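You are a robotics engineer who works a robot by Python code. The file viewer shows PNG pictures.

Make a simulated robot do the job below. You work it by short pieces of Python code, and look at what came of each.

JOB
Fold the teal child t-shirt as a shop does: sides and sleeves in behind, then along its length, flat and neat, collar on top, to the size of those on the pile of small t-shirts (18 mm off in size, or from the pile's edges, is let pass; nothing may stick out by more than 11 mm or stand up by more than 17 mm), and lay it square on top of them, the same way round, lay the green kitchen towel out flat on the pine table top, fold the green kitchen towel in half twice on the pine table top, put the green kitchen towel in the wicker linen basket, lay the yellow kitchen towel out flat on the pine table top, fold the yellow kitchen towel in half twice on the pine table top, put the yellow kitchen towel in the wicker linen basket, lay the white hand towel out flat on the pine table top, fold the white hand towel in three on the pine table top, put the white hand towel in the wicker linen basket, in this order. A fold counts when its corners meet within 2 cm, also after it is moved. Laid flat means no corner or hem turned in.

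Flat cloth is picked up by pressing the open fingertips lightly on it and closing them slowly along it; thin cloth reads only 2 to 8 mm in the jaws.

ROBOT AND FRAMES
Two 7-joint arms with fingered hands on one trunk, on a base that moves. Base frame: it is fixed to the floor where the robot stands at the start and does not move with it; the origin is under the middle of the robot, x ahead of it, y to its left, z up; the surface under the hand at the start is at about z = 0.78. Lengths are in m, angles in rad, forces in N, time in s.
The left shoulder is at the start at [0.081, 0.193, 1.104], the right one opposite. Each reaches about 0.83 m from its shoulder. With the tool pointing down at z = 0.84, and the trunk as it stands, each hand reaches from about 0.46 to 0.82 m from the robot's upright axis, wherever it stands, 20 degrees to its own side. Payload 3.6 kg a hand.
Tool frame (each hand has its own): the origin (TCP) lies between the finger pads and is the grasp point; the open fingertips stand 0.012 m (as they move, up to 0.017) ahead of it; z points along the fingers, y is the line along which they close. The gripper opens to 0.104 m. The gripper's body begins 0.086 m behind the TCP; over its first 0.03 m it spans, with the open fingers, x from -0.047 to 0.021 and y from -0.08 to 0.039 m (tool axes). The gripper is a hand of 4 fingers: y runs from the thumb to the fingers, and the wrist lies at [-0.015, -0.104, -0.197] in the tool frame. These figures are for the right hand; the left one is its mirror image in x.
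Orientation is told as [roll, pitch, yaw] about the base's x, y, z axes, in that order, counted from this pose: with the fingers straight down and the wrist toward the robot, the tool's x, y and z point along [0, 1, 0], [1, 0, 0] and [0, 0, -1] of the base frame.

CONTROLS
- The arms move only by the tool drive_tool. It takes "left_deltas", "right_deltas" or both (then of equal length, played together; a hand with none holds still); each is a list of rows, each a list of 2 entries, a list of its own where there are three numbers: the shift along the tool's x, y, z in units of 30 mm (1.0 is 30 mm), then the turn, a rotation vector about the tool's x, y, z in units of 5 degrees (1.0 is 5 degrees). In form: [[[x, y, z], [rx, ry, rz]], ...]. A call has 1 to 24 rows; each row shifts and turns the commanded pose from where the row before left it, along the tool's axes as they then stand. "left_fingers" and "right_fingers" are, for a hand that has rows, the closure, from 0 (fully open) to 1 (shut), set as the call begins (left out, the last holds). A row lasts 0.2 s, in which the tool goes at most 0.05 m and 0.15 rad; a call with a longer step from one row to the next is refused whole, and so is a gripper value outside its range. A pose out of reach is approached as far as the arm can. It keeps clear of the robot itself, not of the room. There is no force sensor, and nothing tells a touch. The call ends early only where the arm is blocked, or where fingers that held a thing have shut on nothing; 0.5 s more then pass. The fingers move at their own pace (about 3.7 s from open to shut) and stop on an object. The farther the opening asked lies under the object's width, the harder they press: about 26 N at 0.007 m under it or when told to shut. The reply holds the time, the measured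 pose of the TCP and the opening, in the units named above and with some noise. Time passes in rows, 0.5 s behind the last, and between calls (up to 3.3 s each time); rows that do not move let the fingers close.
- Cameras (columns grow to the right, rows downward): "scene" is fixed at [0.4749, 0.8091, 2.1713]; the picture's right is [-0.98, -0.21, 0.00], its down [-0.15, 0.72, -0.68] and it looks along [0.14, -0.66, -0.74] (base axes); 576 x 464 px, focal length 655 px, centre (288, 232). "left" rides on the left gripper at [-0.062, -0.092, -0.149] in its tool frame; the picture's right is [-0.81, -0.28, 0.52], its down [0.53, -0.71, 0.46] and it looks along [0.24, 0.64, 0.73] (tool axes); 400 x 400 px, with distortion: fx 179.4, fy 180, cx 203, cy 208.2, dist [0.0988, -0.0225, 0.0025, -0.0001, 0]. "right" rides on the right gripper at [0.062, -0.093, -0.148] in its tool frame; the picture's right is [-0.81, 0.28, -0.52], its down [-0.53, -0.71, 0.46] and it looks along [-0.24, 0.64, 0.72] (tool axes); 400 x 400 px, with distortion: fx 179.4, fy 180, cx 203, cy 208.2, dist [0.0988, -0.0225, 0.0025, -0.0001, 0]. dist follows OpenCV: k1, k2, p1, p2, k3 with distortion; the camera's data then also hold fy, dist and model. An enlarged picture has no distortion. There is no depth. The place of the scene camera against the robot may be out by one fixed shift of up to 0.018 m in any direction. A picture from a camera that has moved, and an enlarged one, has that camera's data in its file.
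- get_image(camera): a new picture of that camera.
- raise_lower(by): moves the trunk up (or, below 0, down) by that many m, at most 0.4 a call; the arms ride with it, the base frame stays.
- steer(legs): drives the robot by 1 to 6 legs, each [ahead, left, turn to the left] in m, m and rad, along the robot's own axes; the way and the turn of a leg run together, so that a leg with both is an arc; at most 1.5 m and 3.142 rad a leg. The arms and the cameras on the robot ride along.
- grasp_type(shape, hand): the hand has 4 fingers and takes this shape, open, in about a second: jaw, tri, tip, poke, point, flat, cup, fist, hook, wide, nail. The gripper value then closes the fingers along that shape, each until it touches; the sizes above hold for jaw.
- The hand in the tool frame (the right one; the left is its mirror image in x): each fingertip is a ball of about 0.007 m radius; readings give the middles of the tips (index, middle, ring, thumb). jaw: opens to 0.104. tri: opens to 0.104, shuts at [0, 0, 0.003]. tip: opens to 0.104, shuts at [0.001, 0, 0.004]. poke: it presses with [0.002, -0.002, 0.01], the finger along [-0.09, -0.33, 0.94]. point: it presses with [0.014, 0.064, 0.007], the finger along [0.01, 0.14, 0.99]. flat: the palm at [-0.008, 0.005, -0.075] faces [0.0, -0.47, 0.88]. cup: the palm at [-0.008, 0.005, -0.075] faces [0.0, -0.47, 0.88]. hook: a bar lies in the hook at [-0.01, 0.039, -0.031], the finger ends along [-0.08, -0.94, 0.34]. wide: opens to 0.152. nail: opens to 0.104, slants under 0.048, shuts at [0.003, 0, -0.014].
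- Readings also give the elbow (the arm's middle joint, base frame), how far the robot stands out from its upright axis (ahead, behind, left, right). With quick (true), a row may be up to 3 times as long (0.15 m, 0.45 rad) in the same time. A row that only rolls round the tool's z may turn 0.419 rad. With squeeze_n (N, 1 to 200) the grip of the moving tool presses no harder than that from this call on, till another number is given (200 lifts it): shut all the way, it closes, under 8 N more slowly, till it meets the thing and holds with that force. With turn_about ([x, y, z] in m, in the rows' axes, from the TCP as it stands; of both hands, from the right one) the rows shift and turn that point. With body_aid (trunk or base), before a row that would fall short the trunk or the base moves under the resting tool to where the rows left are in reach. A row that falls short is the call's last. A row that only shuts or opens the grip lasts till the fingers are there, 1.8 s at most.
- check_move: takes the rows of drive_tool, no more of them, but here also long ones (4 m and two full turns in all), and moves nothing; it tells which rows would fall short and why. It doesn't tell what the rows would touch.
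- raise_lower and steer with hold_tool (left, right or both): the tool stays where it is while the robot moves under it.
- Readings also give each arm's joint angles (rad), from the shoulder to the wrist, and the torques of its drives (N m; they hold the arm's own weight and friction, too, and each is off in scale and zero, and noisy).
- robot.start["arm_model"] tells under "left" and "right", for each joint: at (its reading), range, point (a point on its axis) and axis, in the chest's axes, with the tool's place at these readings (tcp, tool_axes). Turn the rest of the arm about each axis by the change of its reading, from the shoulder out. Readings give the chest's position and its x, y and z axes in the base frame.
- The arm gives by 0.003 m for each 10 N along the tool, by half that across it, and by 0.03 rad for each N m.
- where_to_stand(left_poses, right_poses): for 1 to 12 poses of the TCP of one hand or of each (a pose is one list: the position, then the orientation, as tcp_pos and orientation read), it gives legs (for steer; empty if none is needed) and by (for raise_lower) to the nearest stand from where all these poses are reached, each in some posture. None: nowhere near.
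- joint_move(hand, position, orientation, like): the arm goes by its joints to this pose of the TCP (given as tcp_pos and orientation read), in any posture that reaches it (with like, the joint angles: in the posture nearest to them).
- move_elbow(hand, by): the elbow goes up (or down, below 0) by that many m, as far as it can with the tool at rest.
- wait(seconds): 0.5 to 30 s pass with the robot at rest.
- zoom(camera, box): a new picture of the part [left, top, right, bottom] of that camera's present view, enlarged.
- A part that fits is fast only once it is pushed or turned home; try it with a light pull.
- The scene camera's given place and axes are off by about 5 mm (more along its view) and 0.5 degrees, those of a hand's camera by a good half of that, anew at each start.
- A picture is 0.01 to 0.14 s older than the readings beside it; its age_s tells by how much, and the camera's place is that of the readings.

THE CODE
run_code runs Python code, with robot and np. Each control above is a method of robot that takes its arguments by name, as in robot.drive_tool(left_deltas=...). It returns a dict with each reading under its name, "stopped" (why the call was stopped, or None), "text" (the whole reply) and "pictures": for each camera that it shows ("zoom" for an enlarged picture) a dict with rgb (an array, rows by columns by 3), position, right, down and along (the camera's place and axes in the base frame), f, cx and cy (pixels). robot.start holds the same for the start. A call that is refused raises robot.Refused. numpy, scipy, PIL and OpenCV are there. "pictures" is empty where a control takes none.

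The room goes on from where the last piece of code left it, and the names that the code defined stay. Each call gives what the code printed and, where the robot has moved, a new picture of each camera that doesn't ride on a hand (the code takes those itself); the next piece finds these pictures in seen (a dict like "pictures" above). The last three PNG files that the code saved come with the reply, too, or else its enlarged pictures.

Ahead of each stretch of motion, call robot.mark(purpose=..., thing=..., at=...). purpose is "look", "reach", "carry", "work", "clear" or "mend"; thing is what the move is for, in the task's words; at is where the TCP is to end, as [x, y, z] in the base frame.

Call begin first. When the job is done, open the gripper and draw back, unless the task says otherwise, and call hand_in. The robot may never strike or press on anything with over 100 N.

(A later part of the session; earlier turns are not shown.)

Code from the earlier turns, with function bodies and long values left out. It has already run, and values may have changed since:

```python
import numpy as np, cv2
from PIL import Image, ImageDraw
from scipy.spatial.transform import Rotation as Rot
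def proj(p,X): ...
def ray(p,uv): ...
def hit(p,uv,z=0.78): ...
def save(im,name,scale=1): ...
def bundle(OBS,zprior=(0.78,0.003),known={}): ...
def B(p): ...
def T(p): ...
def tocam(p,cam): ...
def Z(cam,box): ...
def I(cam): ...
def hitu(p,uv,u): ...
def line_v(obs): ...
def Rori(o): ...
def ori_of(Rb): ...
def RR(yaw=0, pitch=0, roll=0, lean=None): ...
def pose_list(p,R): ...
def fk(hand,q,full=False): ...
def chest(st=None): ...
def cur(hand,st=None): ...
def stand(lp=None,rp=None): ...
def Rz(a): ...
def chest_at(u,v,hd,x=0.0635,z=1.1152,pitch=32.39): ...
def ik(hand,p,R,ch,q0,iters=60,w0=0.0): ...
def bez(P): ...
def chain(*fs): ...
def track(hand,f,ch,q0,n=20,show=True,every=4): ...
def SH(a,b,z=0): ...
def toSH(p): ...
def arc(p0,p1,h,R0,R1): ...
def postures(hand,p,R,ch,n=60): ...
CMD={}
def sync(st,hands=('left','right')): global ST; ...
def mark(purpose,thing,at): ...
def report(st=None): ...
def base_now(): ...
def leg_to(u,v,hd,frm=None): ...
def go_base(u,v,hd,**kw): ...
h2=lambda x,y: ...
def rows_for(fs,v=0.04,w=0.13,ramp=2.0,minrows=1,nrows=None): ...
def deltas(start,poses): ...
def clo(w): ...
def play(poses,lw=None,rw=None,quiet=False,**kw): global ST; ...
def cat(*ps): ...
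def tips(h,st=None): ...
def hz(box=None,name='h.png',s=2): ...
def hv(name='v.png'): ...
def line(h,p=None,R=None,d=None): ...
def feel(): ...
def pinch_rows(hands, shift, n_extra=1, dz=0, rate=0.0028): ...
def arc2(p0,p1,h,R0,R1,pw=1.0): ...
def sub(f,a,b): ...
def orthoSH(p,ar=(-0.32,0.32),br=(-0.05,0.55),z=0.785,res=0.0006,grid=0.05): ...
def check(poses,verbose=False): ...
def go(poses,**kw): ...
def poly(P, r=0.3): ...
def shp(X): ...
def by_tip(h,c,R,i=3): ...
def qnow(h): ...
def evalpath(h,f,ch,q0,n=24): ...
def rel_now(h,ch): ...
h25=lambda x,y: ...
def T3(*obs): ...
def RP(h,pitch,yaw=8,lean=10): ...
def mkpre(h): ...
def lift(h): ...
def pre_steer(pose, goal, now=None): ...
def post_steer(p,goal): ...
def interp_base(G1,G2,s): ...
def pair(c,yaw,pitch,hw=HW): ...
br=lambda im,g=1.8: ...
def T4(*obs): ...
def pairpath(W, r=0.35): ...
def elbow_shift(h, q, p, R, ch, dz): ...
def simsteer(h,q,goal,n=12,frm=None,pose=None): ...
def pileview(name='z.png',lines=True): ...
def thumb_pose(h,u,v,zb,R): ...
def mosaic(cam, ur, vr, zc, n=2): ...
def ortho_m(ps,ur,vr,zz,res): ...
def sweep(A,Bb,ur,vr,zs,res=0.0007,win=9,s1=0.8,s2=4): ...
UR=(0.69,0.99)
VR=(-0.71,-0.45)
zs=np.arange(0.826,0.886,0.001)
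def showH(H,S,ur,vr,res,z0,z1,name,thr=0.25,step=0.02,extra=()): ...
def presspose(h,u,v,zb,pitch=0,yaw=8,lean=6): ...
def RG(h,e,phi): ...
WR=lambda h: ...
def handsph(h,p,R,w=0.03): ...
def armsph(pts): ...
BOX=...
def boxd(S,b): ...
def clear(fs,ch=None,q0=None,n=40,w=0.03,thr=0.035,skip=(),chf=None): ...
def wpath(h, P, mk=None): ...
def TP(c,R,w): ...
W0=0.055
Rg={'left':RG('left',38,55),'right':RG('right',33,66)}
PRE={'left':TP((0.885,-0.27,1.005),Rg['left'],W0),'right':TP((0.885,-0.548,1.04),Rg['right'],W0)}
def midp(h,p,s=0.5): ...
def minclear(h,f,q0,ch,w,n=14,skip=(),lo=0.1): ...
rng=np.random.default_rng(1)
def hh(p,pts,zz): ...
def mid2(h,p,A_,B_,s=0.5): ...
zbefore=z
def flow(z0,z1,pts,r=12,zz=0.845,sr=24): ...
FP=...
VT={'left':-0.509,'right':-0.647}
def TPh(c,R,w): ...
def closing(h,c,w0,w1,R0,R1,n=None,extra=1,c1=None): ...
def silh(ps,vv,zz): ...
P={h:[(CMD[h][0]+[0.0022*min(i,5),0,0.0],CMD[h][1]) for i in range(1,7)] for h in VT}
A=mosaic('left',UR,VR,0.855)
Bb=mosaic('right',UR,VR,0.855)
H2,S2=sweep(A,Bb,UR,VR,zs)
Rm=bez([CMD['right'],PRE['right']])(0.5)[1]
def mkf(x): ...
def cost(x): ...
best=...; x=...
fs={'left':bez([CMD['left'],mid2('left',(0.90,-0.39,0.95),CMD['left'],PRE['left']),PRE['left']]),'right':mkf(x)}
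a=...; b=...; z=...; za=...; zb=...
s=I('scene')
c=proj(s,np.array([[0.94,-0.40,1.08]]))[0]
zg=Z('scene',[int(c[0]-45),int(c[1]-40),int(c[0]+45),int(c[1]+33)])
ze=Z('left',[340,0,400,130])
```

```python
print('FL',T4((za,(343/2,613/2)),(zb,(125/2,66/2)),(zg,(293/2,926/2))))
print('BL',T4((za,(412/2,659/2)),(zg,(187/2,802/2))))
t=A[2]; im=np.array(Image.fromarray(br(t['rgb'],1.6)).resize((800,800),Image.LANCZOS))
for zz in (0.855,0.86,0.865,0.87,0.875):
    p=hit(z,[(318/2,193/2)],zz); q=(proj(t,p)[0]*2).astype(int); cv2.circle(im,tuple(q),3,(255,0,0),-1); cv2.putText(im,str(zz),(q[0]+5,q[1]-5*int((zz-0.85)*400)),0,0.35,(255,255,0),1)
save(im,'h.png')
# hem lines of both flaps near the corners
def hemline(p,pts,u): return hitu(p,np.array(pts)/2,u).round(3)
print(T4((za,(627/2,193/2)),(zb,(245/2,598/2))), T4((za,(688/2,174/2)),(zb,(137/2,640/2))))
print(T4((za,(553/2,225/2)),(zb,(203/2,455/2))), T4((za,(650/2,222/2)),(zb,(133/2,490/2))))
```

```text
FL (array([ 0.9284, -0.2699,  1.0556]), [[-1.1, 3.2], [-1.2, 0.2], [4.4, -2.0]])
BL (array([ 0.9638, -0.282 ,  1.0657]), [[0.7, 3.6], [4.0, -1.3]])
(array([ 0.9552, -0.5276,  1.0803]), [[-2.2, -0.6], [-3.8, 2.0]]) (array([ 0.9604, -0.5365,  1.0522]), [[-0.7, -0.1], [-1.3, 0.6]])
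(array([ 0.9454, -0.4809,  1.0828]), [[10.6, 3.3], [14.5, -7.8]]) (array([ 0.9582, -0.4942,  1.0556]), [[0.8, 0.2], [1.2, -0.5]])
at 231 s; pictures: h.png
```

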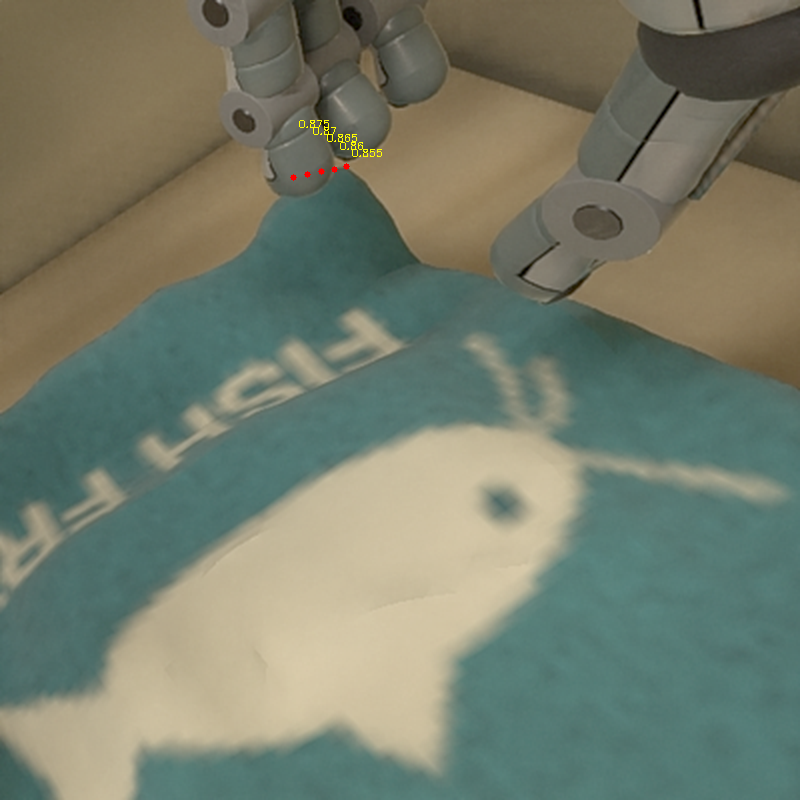

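```python
zl_=Z('left',[185,270,250,325]); c=proj(s,np.array([[0.945,-0.29,1.06]]))[0]
zg2=Z('scene',[int(c[0]-22),int(c[1]-18),int(c[0]+22),int(c[1]+18)])
save(br(zl_['rgb'],1.7),'h.png',2); save(br(zg2['rgb'],1.4),'z.png',2)
```

```text
at 231 s; pictures: h.png, z.png
```

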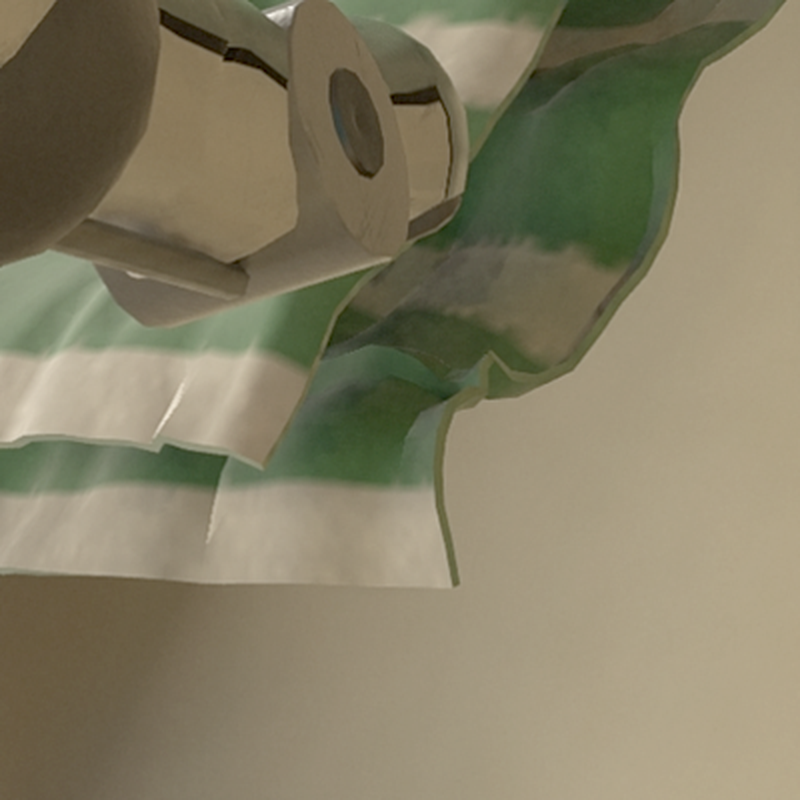

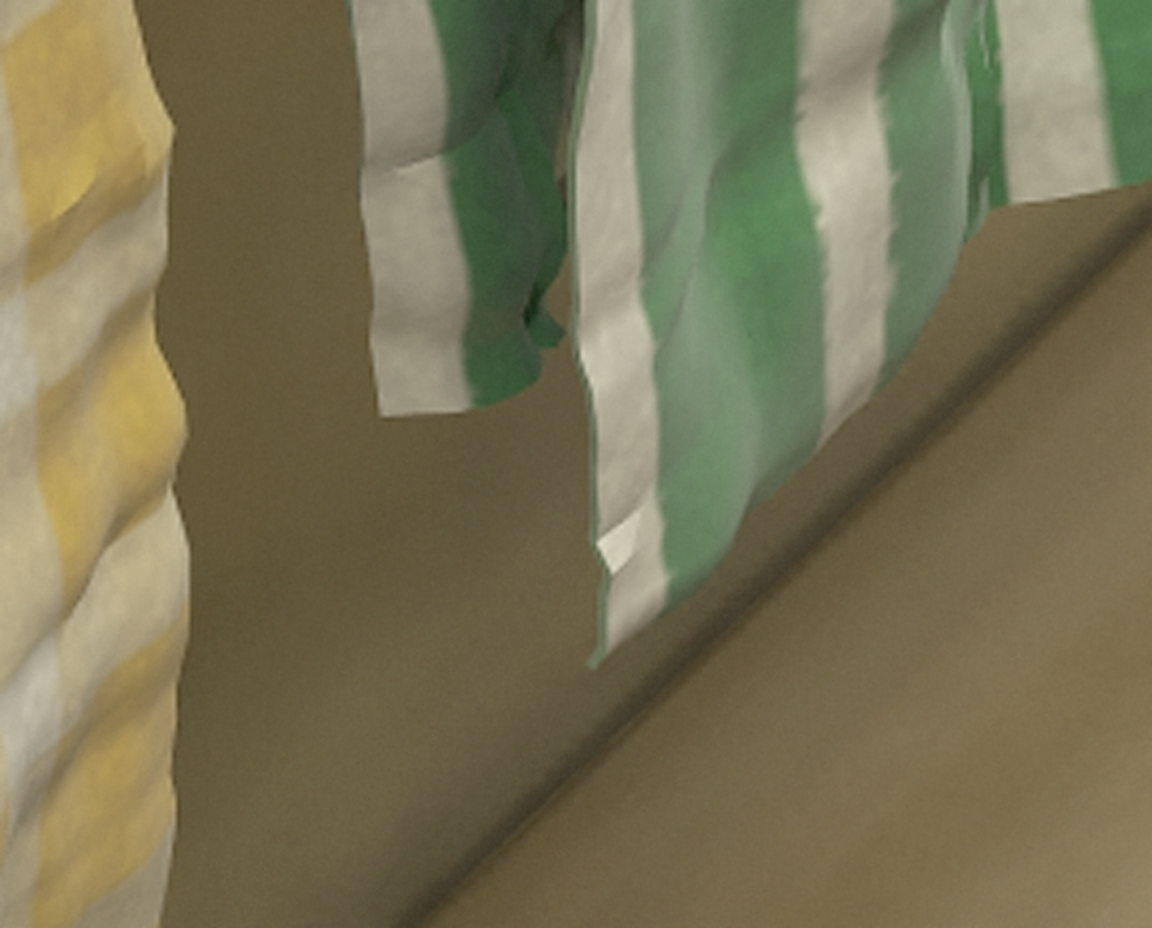

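```python
def t2(p1,a1,p2,a2): return T4((p1,(a1[0]/2,a1[1]/2)),(p2,(a2[0]/2,a2[1]/2)))
print('F0',t2(zl_,(265,468),zg2,(594,668)),'\nF1',t2(zl_,(312,372),zg2,(668,605)),'\nF3',t2(zl_,(500,108),zg2,(878,392)))
print('B0',t2(zl_,(458,586),zg2,(380,416)),'\nB1',t2(zl_,(440,488),zg2,(472,408)),'\nB2',t2(zl_,(452,400),zg2,(540,375)),'\nB3',t2(zl_,(490,355),zg2,(560,345)))
```

```text
F0 (array([ 0.9289, -0.2696,  1.0547]), [[1.5, 8.5], [6.5, -1.8]]) 
F1 (array([ 0.9279, -0.2806,  1.056 ]), [[0.5, 2.4], [1.9, -0.5]]) 
F3 (array([ 0.9295, -0.3193,  1.0581]), [[-2.8, -11.6], [-11.2, 1.7]])
B0 (array([ 0.9639, -0.2821,  1.0654]), [[2.0, 9.8], [8.0, -2.7]]) 
B1 (array([ 0.9562, -0.2878,  1.0659]), [[1.7, 8.1], [6.9, -2.0]]) 
B2 (array([ 0.9527, -0.2956,  1.0667]), [[1.6, 7.7], [6.9, -1.8]]) 
B3 (array([ 0.9539, -0.302 ,  1.0661]), [[2.0, 9.2], [8.4, -2.1]])
at 231 s; pictures: none, as the robot has not moved
```

```python
WL,WRr=0.06,0.085
fs={'left':poly([CMD['left'],TP((0.94,-0.245,1.03),Rg['left'],WL),TP((0.947,-0.268,1.064),Rg['left'],WL),TP((0.950,-0.294,1.081),Rg['left'],WL)],0.35),
    'right':poly([CMD['right'],TP((0.93,-0.533,1.053),Rg['right'],WRr),TP((0.974,-0.530,1.056),Rg['right'],WRr),TP((0.974,-0.527,1.095),Rg['right'],WRr)],0.25)}
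q1=clear(fs,w=0.07,thr=0.03,skip=('green',))
mark('reach','green kitchen towel',(0.94,-0.41,1.10))
st=go(rows_for(fs,v=0.012),lw=WL,rw=WRr)
for h in VT: print(tips(h).round(4))
a,b=hv()
za=Z('left',[150,190,290,330]); zb=Z('right',[130,200,270,340]); save(np.hstack([br(za['rgb'],1.5),br(zb['rgb'],1.5)]),'h.png',2)
```

```text
left err 0.0 margin 0.4 (0.0, 3) q [ 2.24  0.97 -2.08  1.85 -1.69 -1.01  1.81] el [0.71 0.09 1.11] | yellow 0.029@0.70#9
right err 0.0 margin 0.3 (0.73, 7) q [ 1.59  0.12  0.02  0.94  1.94 -1.48 -2.63] el [ 0.58 -0.57  0.97] | 
  arms apart 0.091@1.00 #0 #0
l [ 0.9251 -0.317   1.0972] d [ 0.8 -0.   0.1] ang 0.2 w 0.0593 q [ 2.26  0.97 -2.09  1.86 -1.68 -1.02  1.81] el [0.71 0.09 1.11]
r [ 0.9443 -0.4878  1.1092] d [0.3 0.9 0.3] ang 0.2 w 0.0846 q [ 1.6   0.11  0.03  0.94  1.92 -1.48 -2.62] el [ 0.58 -0.57  0.97]
base [ 0.311 -0.236] -18.4 chest [ 0.371 -0.256  1.113] t 234.0
[[ 0.9053 -0.3462  1.11  ]
 [ 0.9061 -0.3365  1.1248]
 [ 0.9017 -0.3266  1.1379]
 [ 0.9505 -0.294   1.081 ]]
[[ 0.9213 -0.4445  1.1182]
 [ 0.9209 -0.4505  1.1344]
 [ 0.9172 -0.4575  1.15  ]
 [ 0.9744 -0.5263  1.0953]]
at 234 s; pictures: scene, v.png, h.png
```

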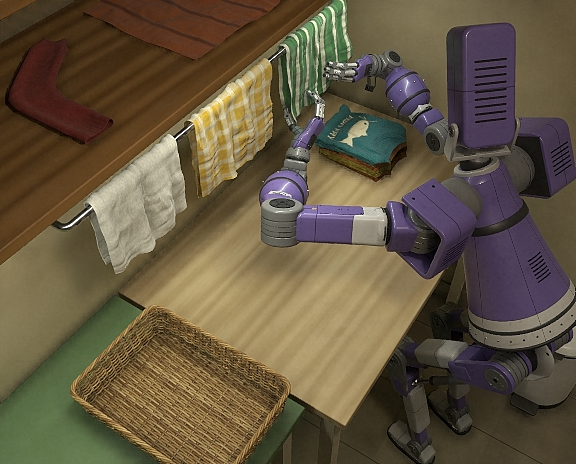

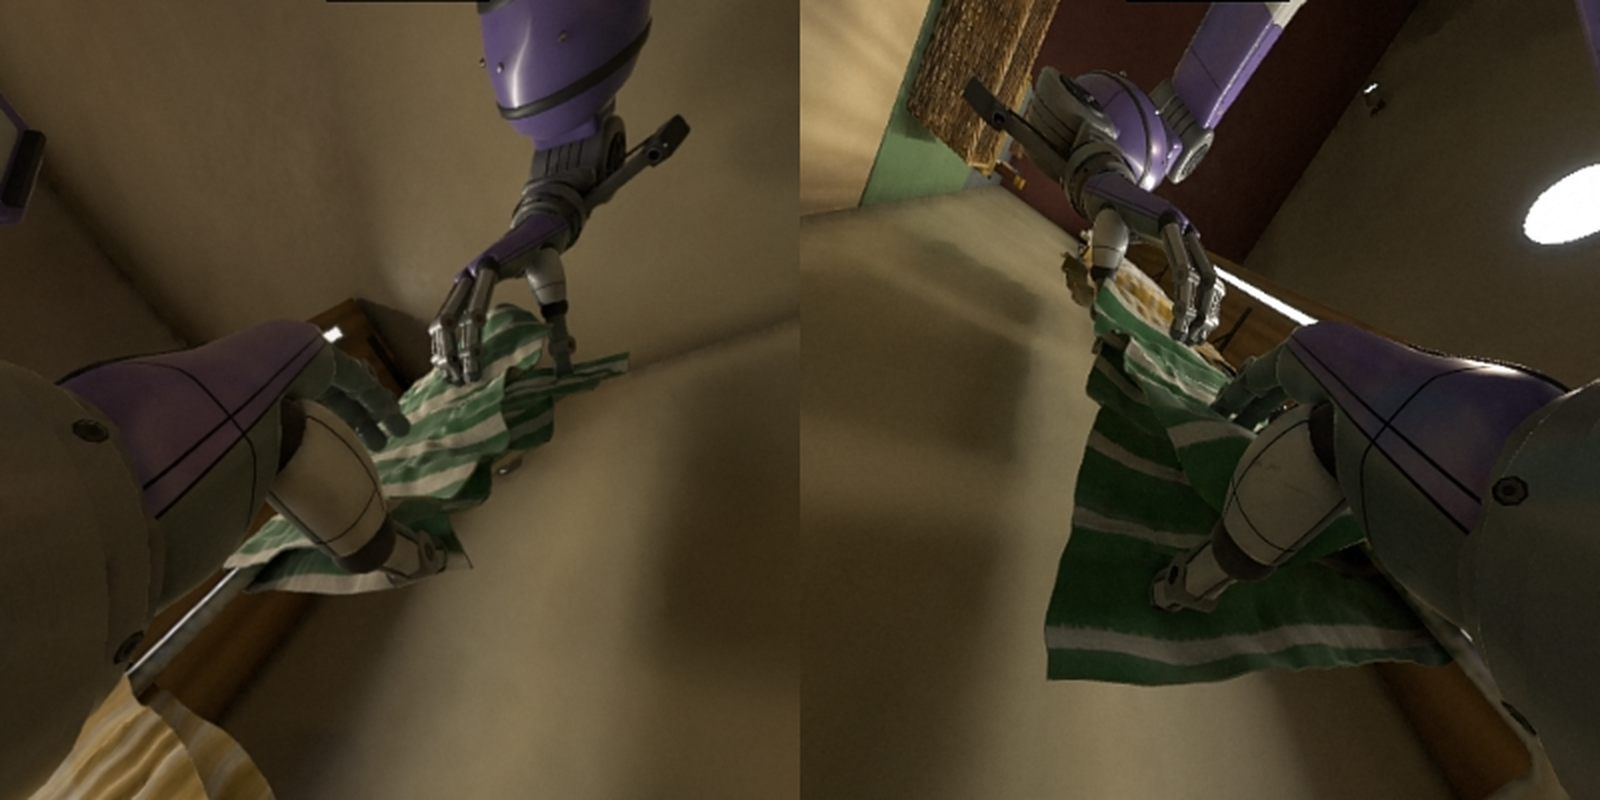

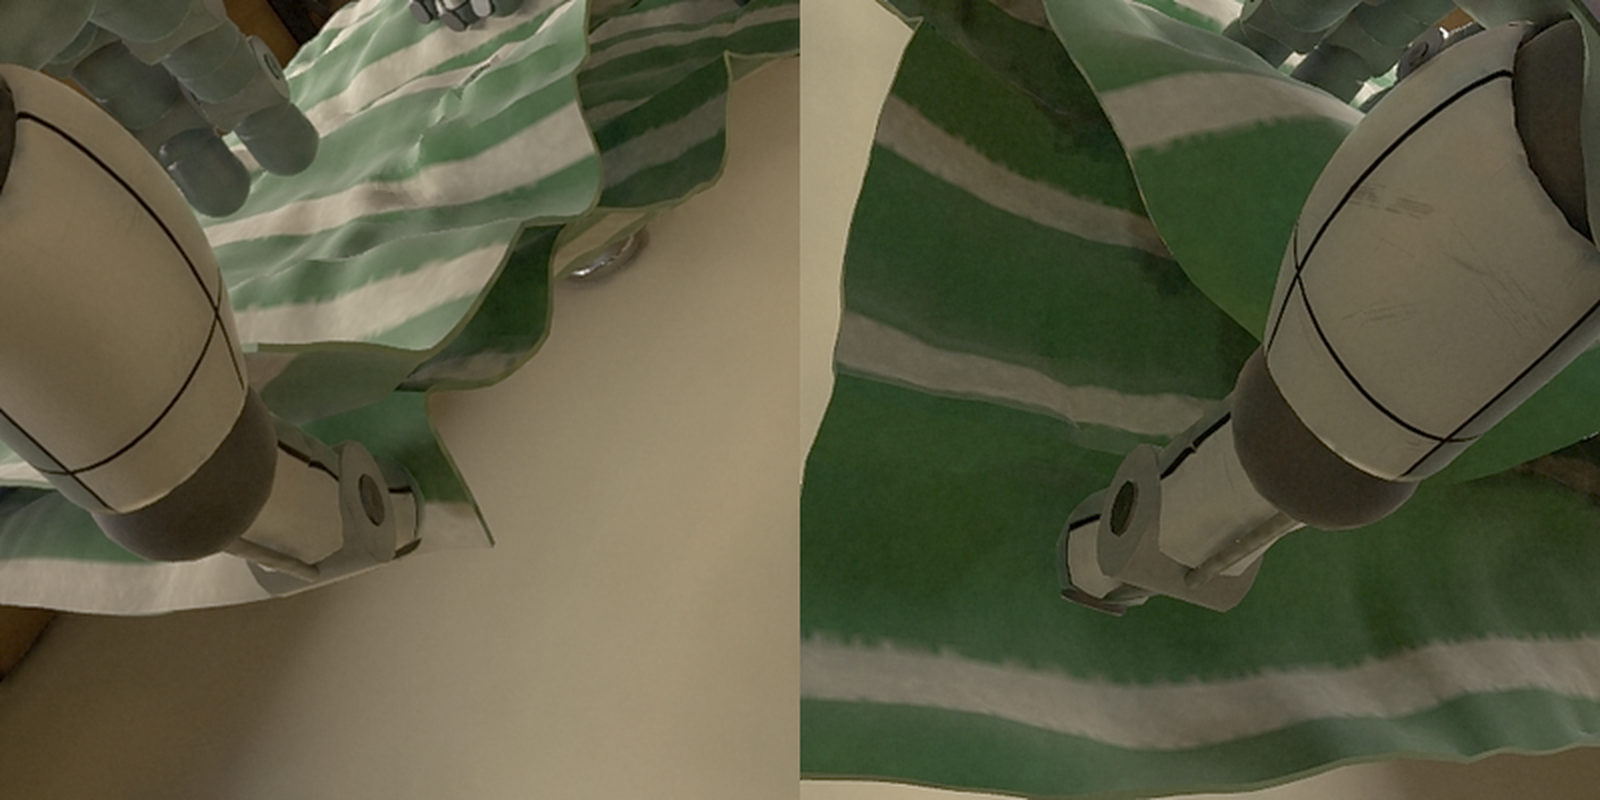

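```python
c=proj(s,np.array([[0.93,-0.40,1.10]]))[0]
zg=Z('scene',[int(c[0]-45),int(c[1]-40),int(c[0]+45),int(c[1]+40)]); save(br(zg['rgb'],1.3),'z.png',2)
za=Z('left',[215,135,315,225]); zb=Z('right',[130,110,230,200]); save(np.hstack([br(za['rgb'],1.5),br(zb['rgb'],1.5)]),'h.png',2)
```

```text
at 234 s; pictures: z.png, h.png
```

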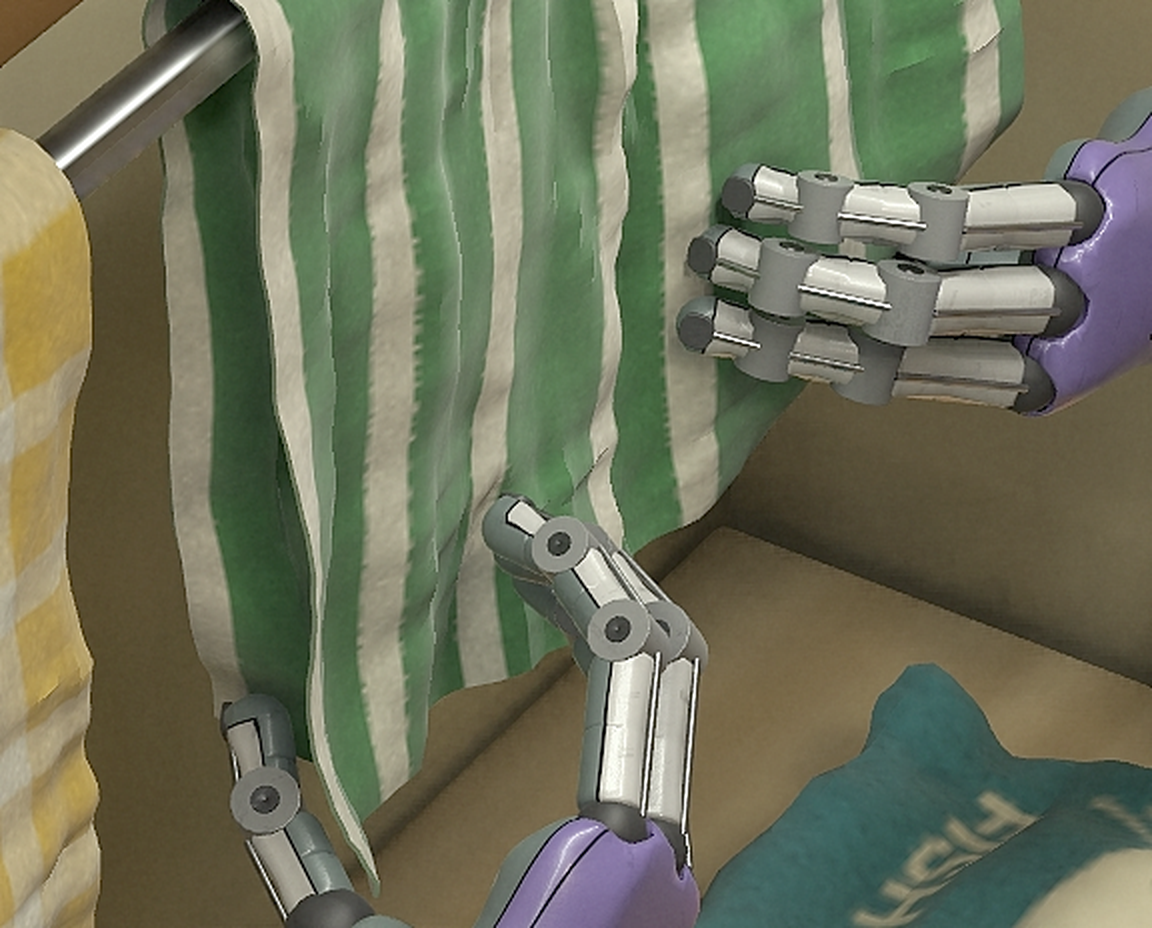

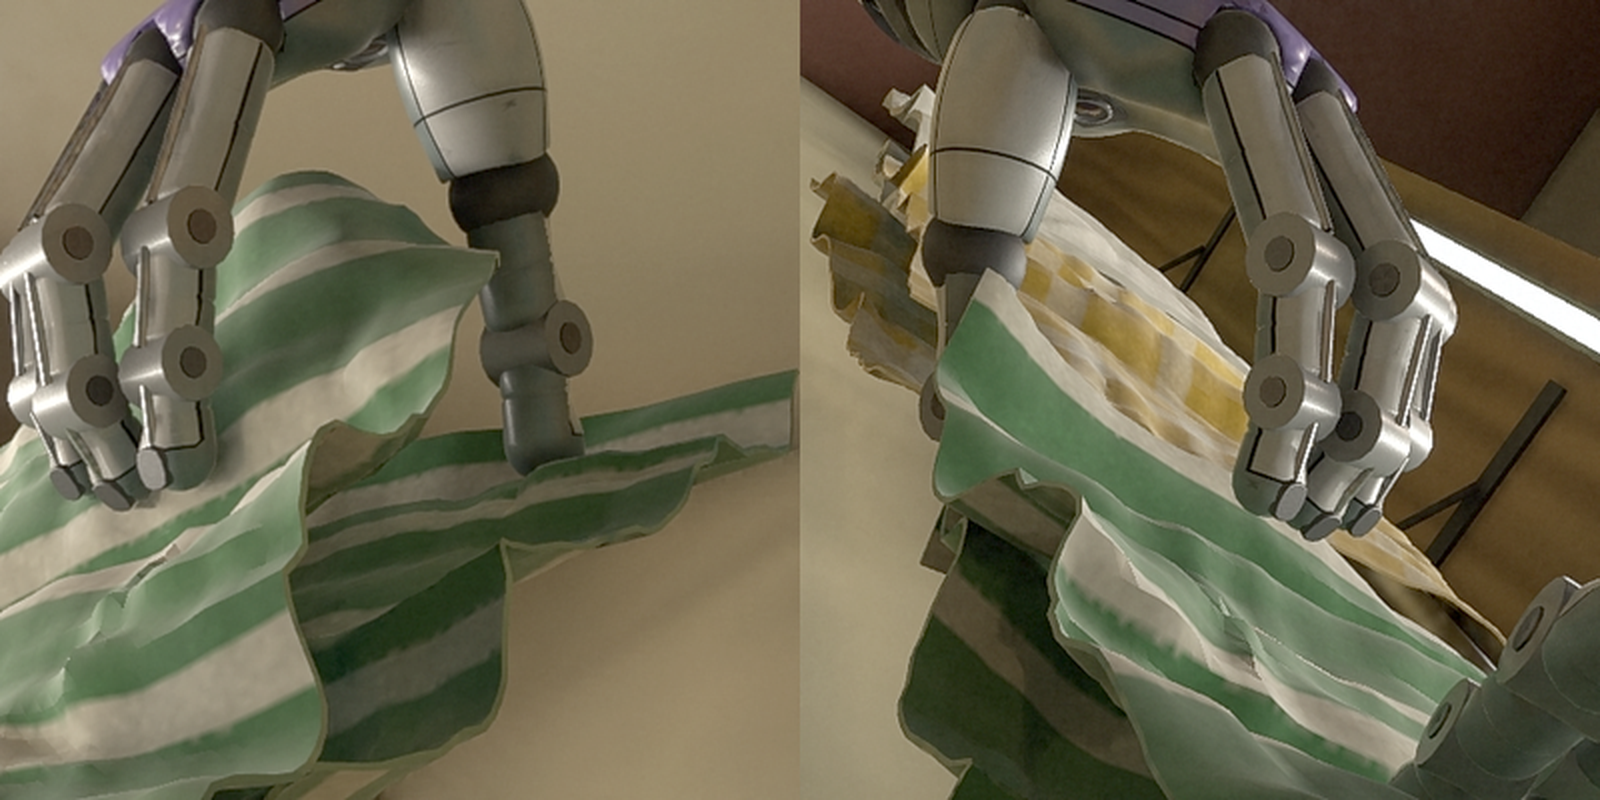

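```python
Rg['right']=RG('right',41,70); WRr=0.095
fs={'right':poly([CMD['right'],TP((0.972,-0.528,1.056),RG('right',35,70),WRr),TP((0.986,-0.526,1.058),Rg['right'],WRr),TP((0.986,-0.526,1.093),Rg['right'],WRr)],0.3)}
q1=clear(fs,w=0.09,thr=0.03,skip=('green',))
P=rows_for(fs,v=0.012,w=0.06); print(len(P['right']),check(P))
```

```text
right err 0.0 margin 0.09 (0.75, 7) q [ 1.8   0.11  0.02  0.51  1.96 -1.7  -2.83] el [ 0.6  -0.57  1.03] | 
10 True
at 234 s; pictures: scene
```

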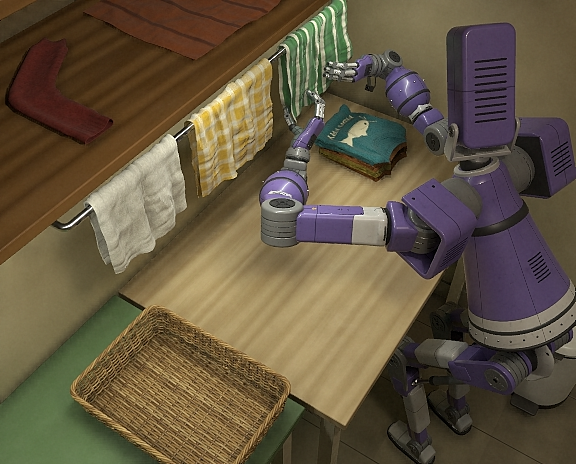

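```python
mark('mend','green kitchen towel',(0.95,-0.485,1.105))
st=go(P,rw=WRr)
for h in VT: print(tips(h).round(4))
def towelviews(bl=[215,135,315,225],brr=[130,110,230,200],c3=(0.93,-0.40,1.10)):
    global zg,za,zb
    s=I('scene'); c=proj(s,np.array([c3]))[0]
    zg=Z('scene',[int(c[0]-45),int(c[1]-40),int(c[0]+45),int(c[1]+40)]); save(br(zg['rgb'],1.3),'z.png',2)
    za=Z('left',bl); zb=Z('right',brr); save(np.hstack([br(za['rgb'],1.5),br(zb['rgb'],1.5)]),'h.png',2)
a,b=hv(); towelviews()
```

```text
l [ 0.9251 -0.3173  1.097 ] d [ 0.8 -0.2 -0.1] ang 0.2 w 0.0593 q [ 2.25  0.96 -2.1   1.85 -1.68 -1.02  1.81] el [0.71 0.09 1.12]
r [ 0.9479 -0.4878  1.1063] d [ 0.5  0.7 -0.4] ang 0.2 w 0.0952 q [ 1.81  0.11  0.    0.47  1.97 -1.7  -2.86] el [ 0.6  -0.57  1.03]
base [ 0.311 -0.236] -18.4 chest [ 0.371 -0.256  1.117] t 236.8
[[ 0.9053 -0.3464  1.1098]
 [ 0.906  -0.3367  1.1246]
 [ 0.9017 -0.3268  1.1377]
 [ 0.9505 -0.2942  1.0808]]
[[ 0.9155 -0.4447  1.115 ]
 [ 0.9158 -0.4511  1.1315]
 [ 0.912  -0.4578  1.1467]
 [ 0.9864 -0.5263  1.0922]]
at 237 s; pictures: scene, v.png, z.png, h.png
```

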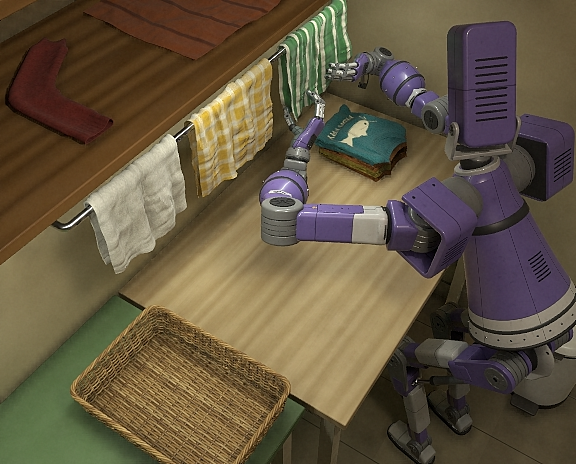

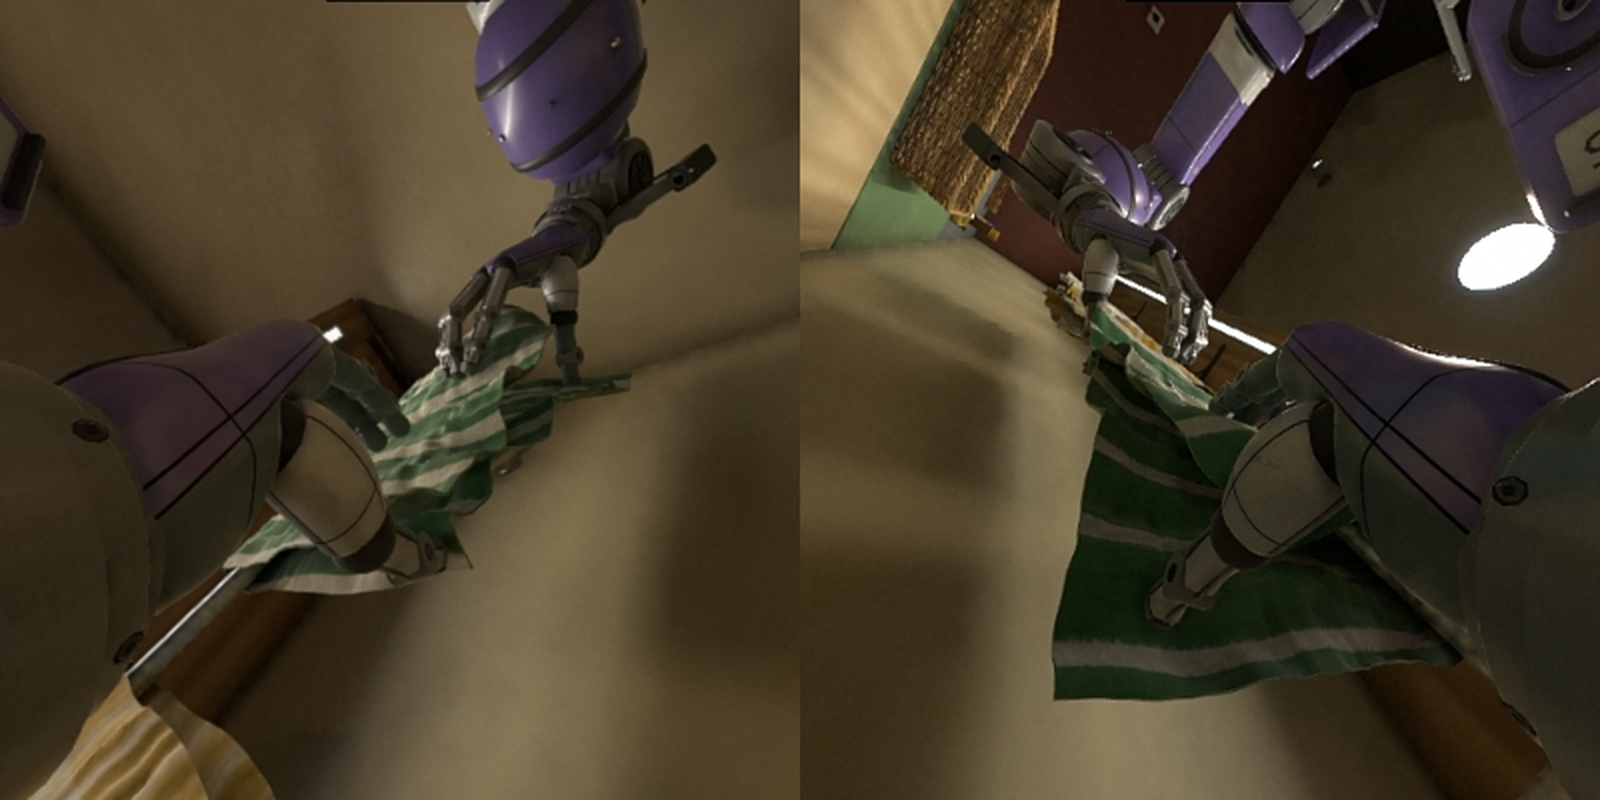

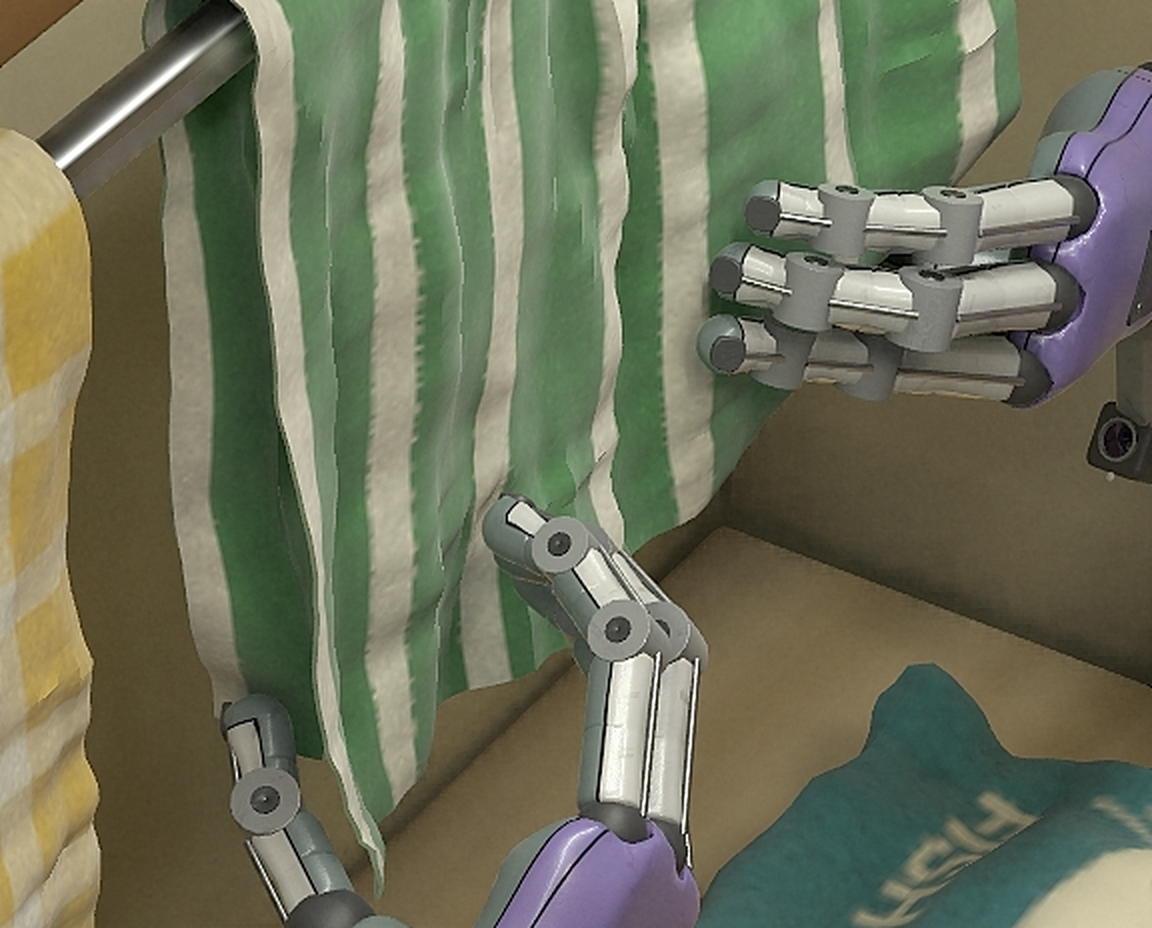

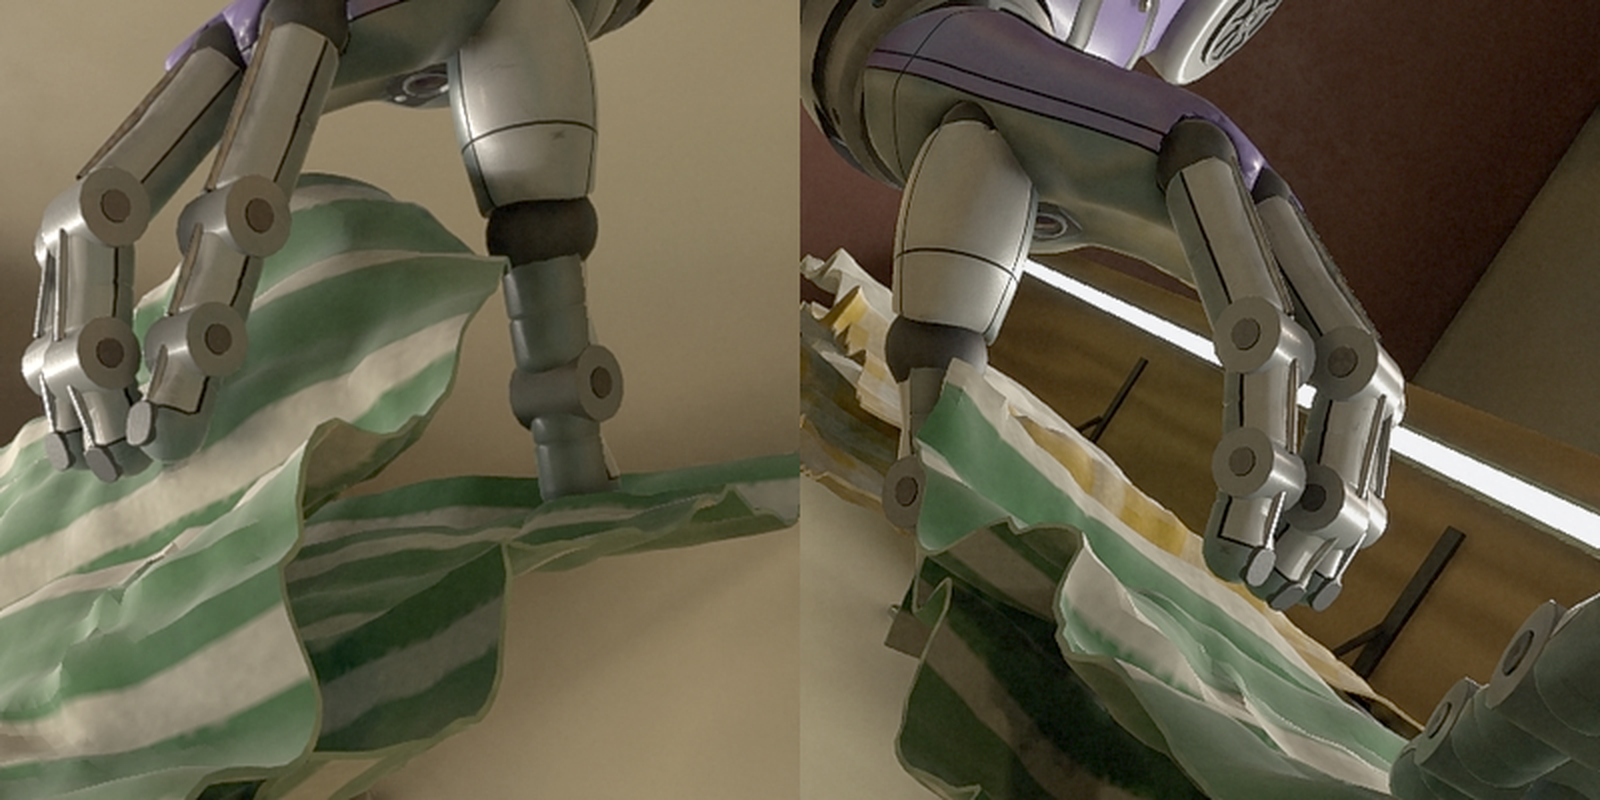

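```python
print(proj(za,np.array([[0.9394,-0.5487,1.0681]]))*2, proj(za,tips('right')[3:4])*2)
for vv in (-0.53,-0.54,-0.55,-0.56,-0.57,-0.58):
    o=np.array(za['position']); d=ray(za,[(503/2,260/2)])[0]; p=o+d*(vv-o[1])/d[1]; print(p.round(4),(proj(b,p[None])*2).round(0),(proj(zg,p[None])*2).round(0))
zr_=Z('right',[160,170,300,310]); save(br(zr_['rgb'],2),'h.png',2)
c=proj(s,np.array([[0.94,-0.52,1.17]]))[0]
z5=Z('scene',[int(c[0]-35),int(c[1]-35),int(c[0]+35),int(c[1]+35)]); save(br(z5['rgb'],1.3),'z.png',2)
```

```text
[[611.26659322 211.1260634 ]] [[586.34186657 482.18919112]]
[ 0.9342 -0.53    1.0845] [[433. 509.]] [[836. 261.]]
[ 0.9364 -0.54    1.0889] [[451. 535.]] [[849. 225.]]
[ 0.9386 -0.55    1.0932] [[470. 565.]] [[863. 188.]]
[ 0.9408 -0.56    1.0975] [[493. 598.]] [[876. 152.]]
[ 0.943  -0.57    1.1019] [[518. 635.]] [[889. 116.]]
[ 0.9452 -0.58    1.1062] [[546. 677.]] [[903.  81.]]
at 237 s; pictures: h.png, z.png
```

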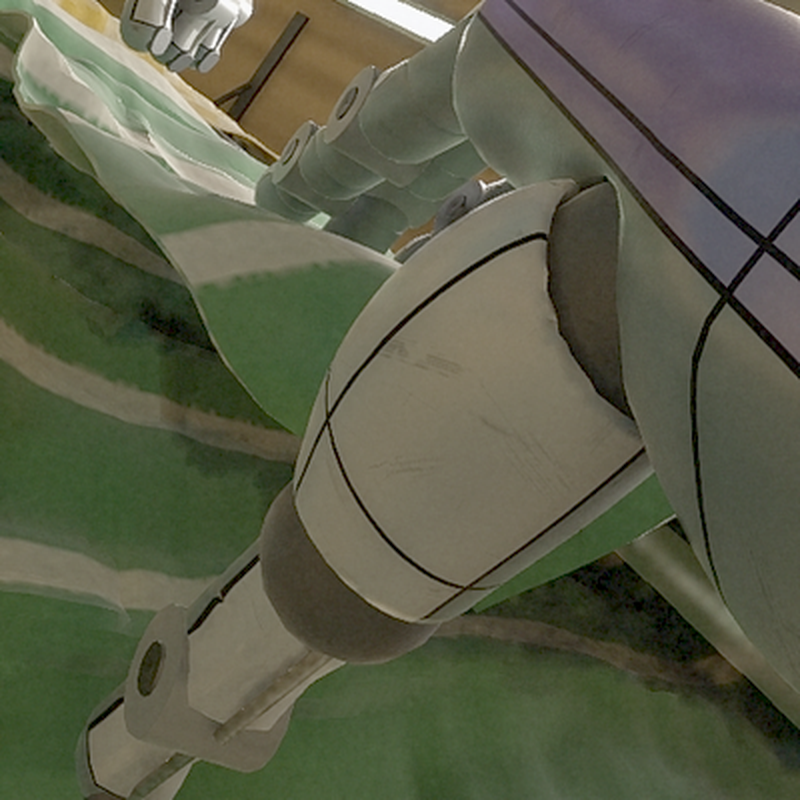

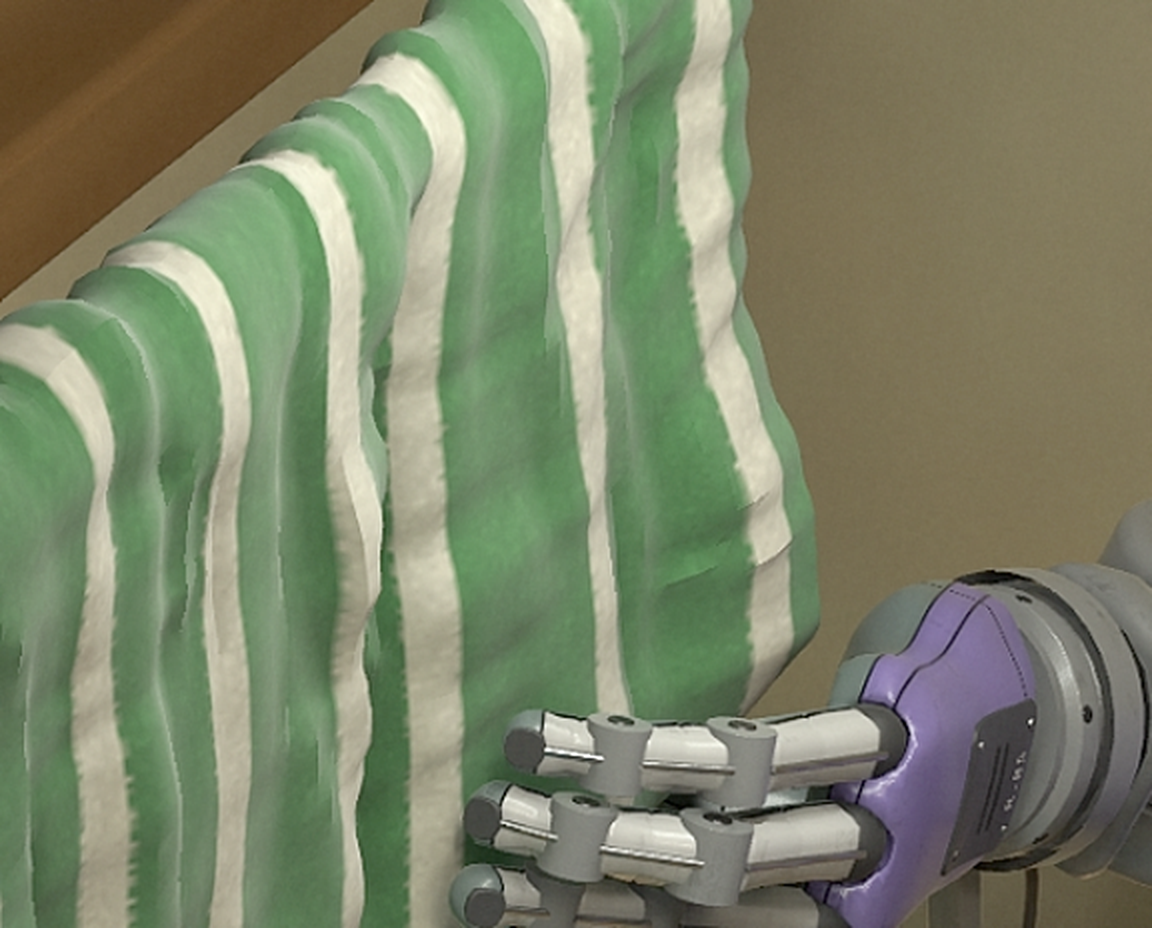

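```python
WRr=0.08
fs={'right':poly([CMD['right'],TP((0.985,-0.528,1.062),Rg['right'],0.09),TP((0.984,-0.541,1.060),Rg['right'],WRr)],0.4)}
st=go(rows_for(fs,v=0.012,w=0.06),rw=WRr)
print(tips('right').round(4))
a,b=hv(); towelviews(bl=[225,135,325,225])
print(proj(za,np.array([[0.9394,-0.5487,1.0681]]))*2)
```

```text
right hand would fall short: row 4, 5 (row 4: joint 7 at its end (1 is at the shoulder); short by 0.005 m and 0.0 rad; the last pose is in reach with the trunk moved by -0.05 m; with body_aid the robot looks for a place from which the rows are in reach)
Traceback (most recent call last):
  File "code132", line 3, in <module>
    st=go(rows_for(fs,v=0.012,w=0.06),rw=WRr)
  File "code28", line 9, in go
    if not check(poses): raise RuntimeError('not in reach')
                         ^^^^^^^^^^^^^^^^^^^^^^^^^^^^^^^^^^
RuntimeError: not in reach
at 237 s; pictures: scene
```

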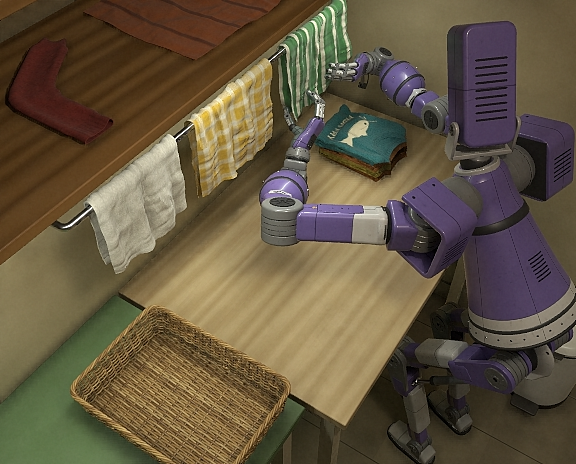

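```python
WRr=0.085; Rg['right']=RG('right',37,64)
fs={'right':poly([CMD['right'],TP((0.980,-0.528,1.062),RG('right',39,67),0.09),TP((0.977,-0.540,1.060),Rg['right'],WRr)],0.4)}
q1=clear(fs,w=0.085,thr=0.03,skip=('green',))
st=go(rows_for(fs,v=0.012,w=0.06),rw=WRr)
print(tips('right').round(4))
a,b=hv(); towelviews(bl=[225,135,325,225])
print(proj(za,np.array([[0.9394,-0.5487,1.0681]]))*2)
```

```text
right err 0.0 margin 0.15 (0.0, 7) q [ 1.65  0.11  0.07  0.62  2.01 -1.63 -2.82] el [ 0.59 -0.57  0.99] | 
l [ 0.9251 -0.3171  1.0971] d [ 0.9 -0.1 -0. ] ang 0.2 w 0.0593 q [ 2.25  0.96 -2.1   1.85 -1.68 -1.02  1.81] el [0.71 0.09 1.12]
r [ 0.9453 -0.5045  1.0769] d [1.1 0.8 0. ] ang 0.3 w 0.0854 q [ 1.66  0.11  0.07  0.6   2.   -1.64 -2.83] el [ 0.59 -0.57  0.99]
base [ 0.311 -0.236] -18.4 chest [ 0.371 -0.256  1.117] t 238.4
[[ 0.918  -0.4641  1.09  ]
 [ 0.9186 -0.4718  1.1051]
 [ 0.915  -0.4817  1.119 ]
 [ 0.9782 -0.5396  1.0598]]
[[533.70607611 209.55898403]]
at 239 s; pictures: scene, v.png, z.png, h.png
```

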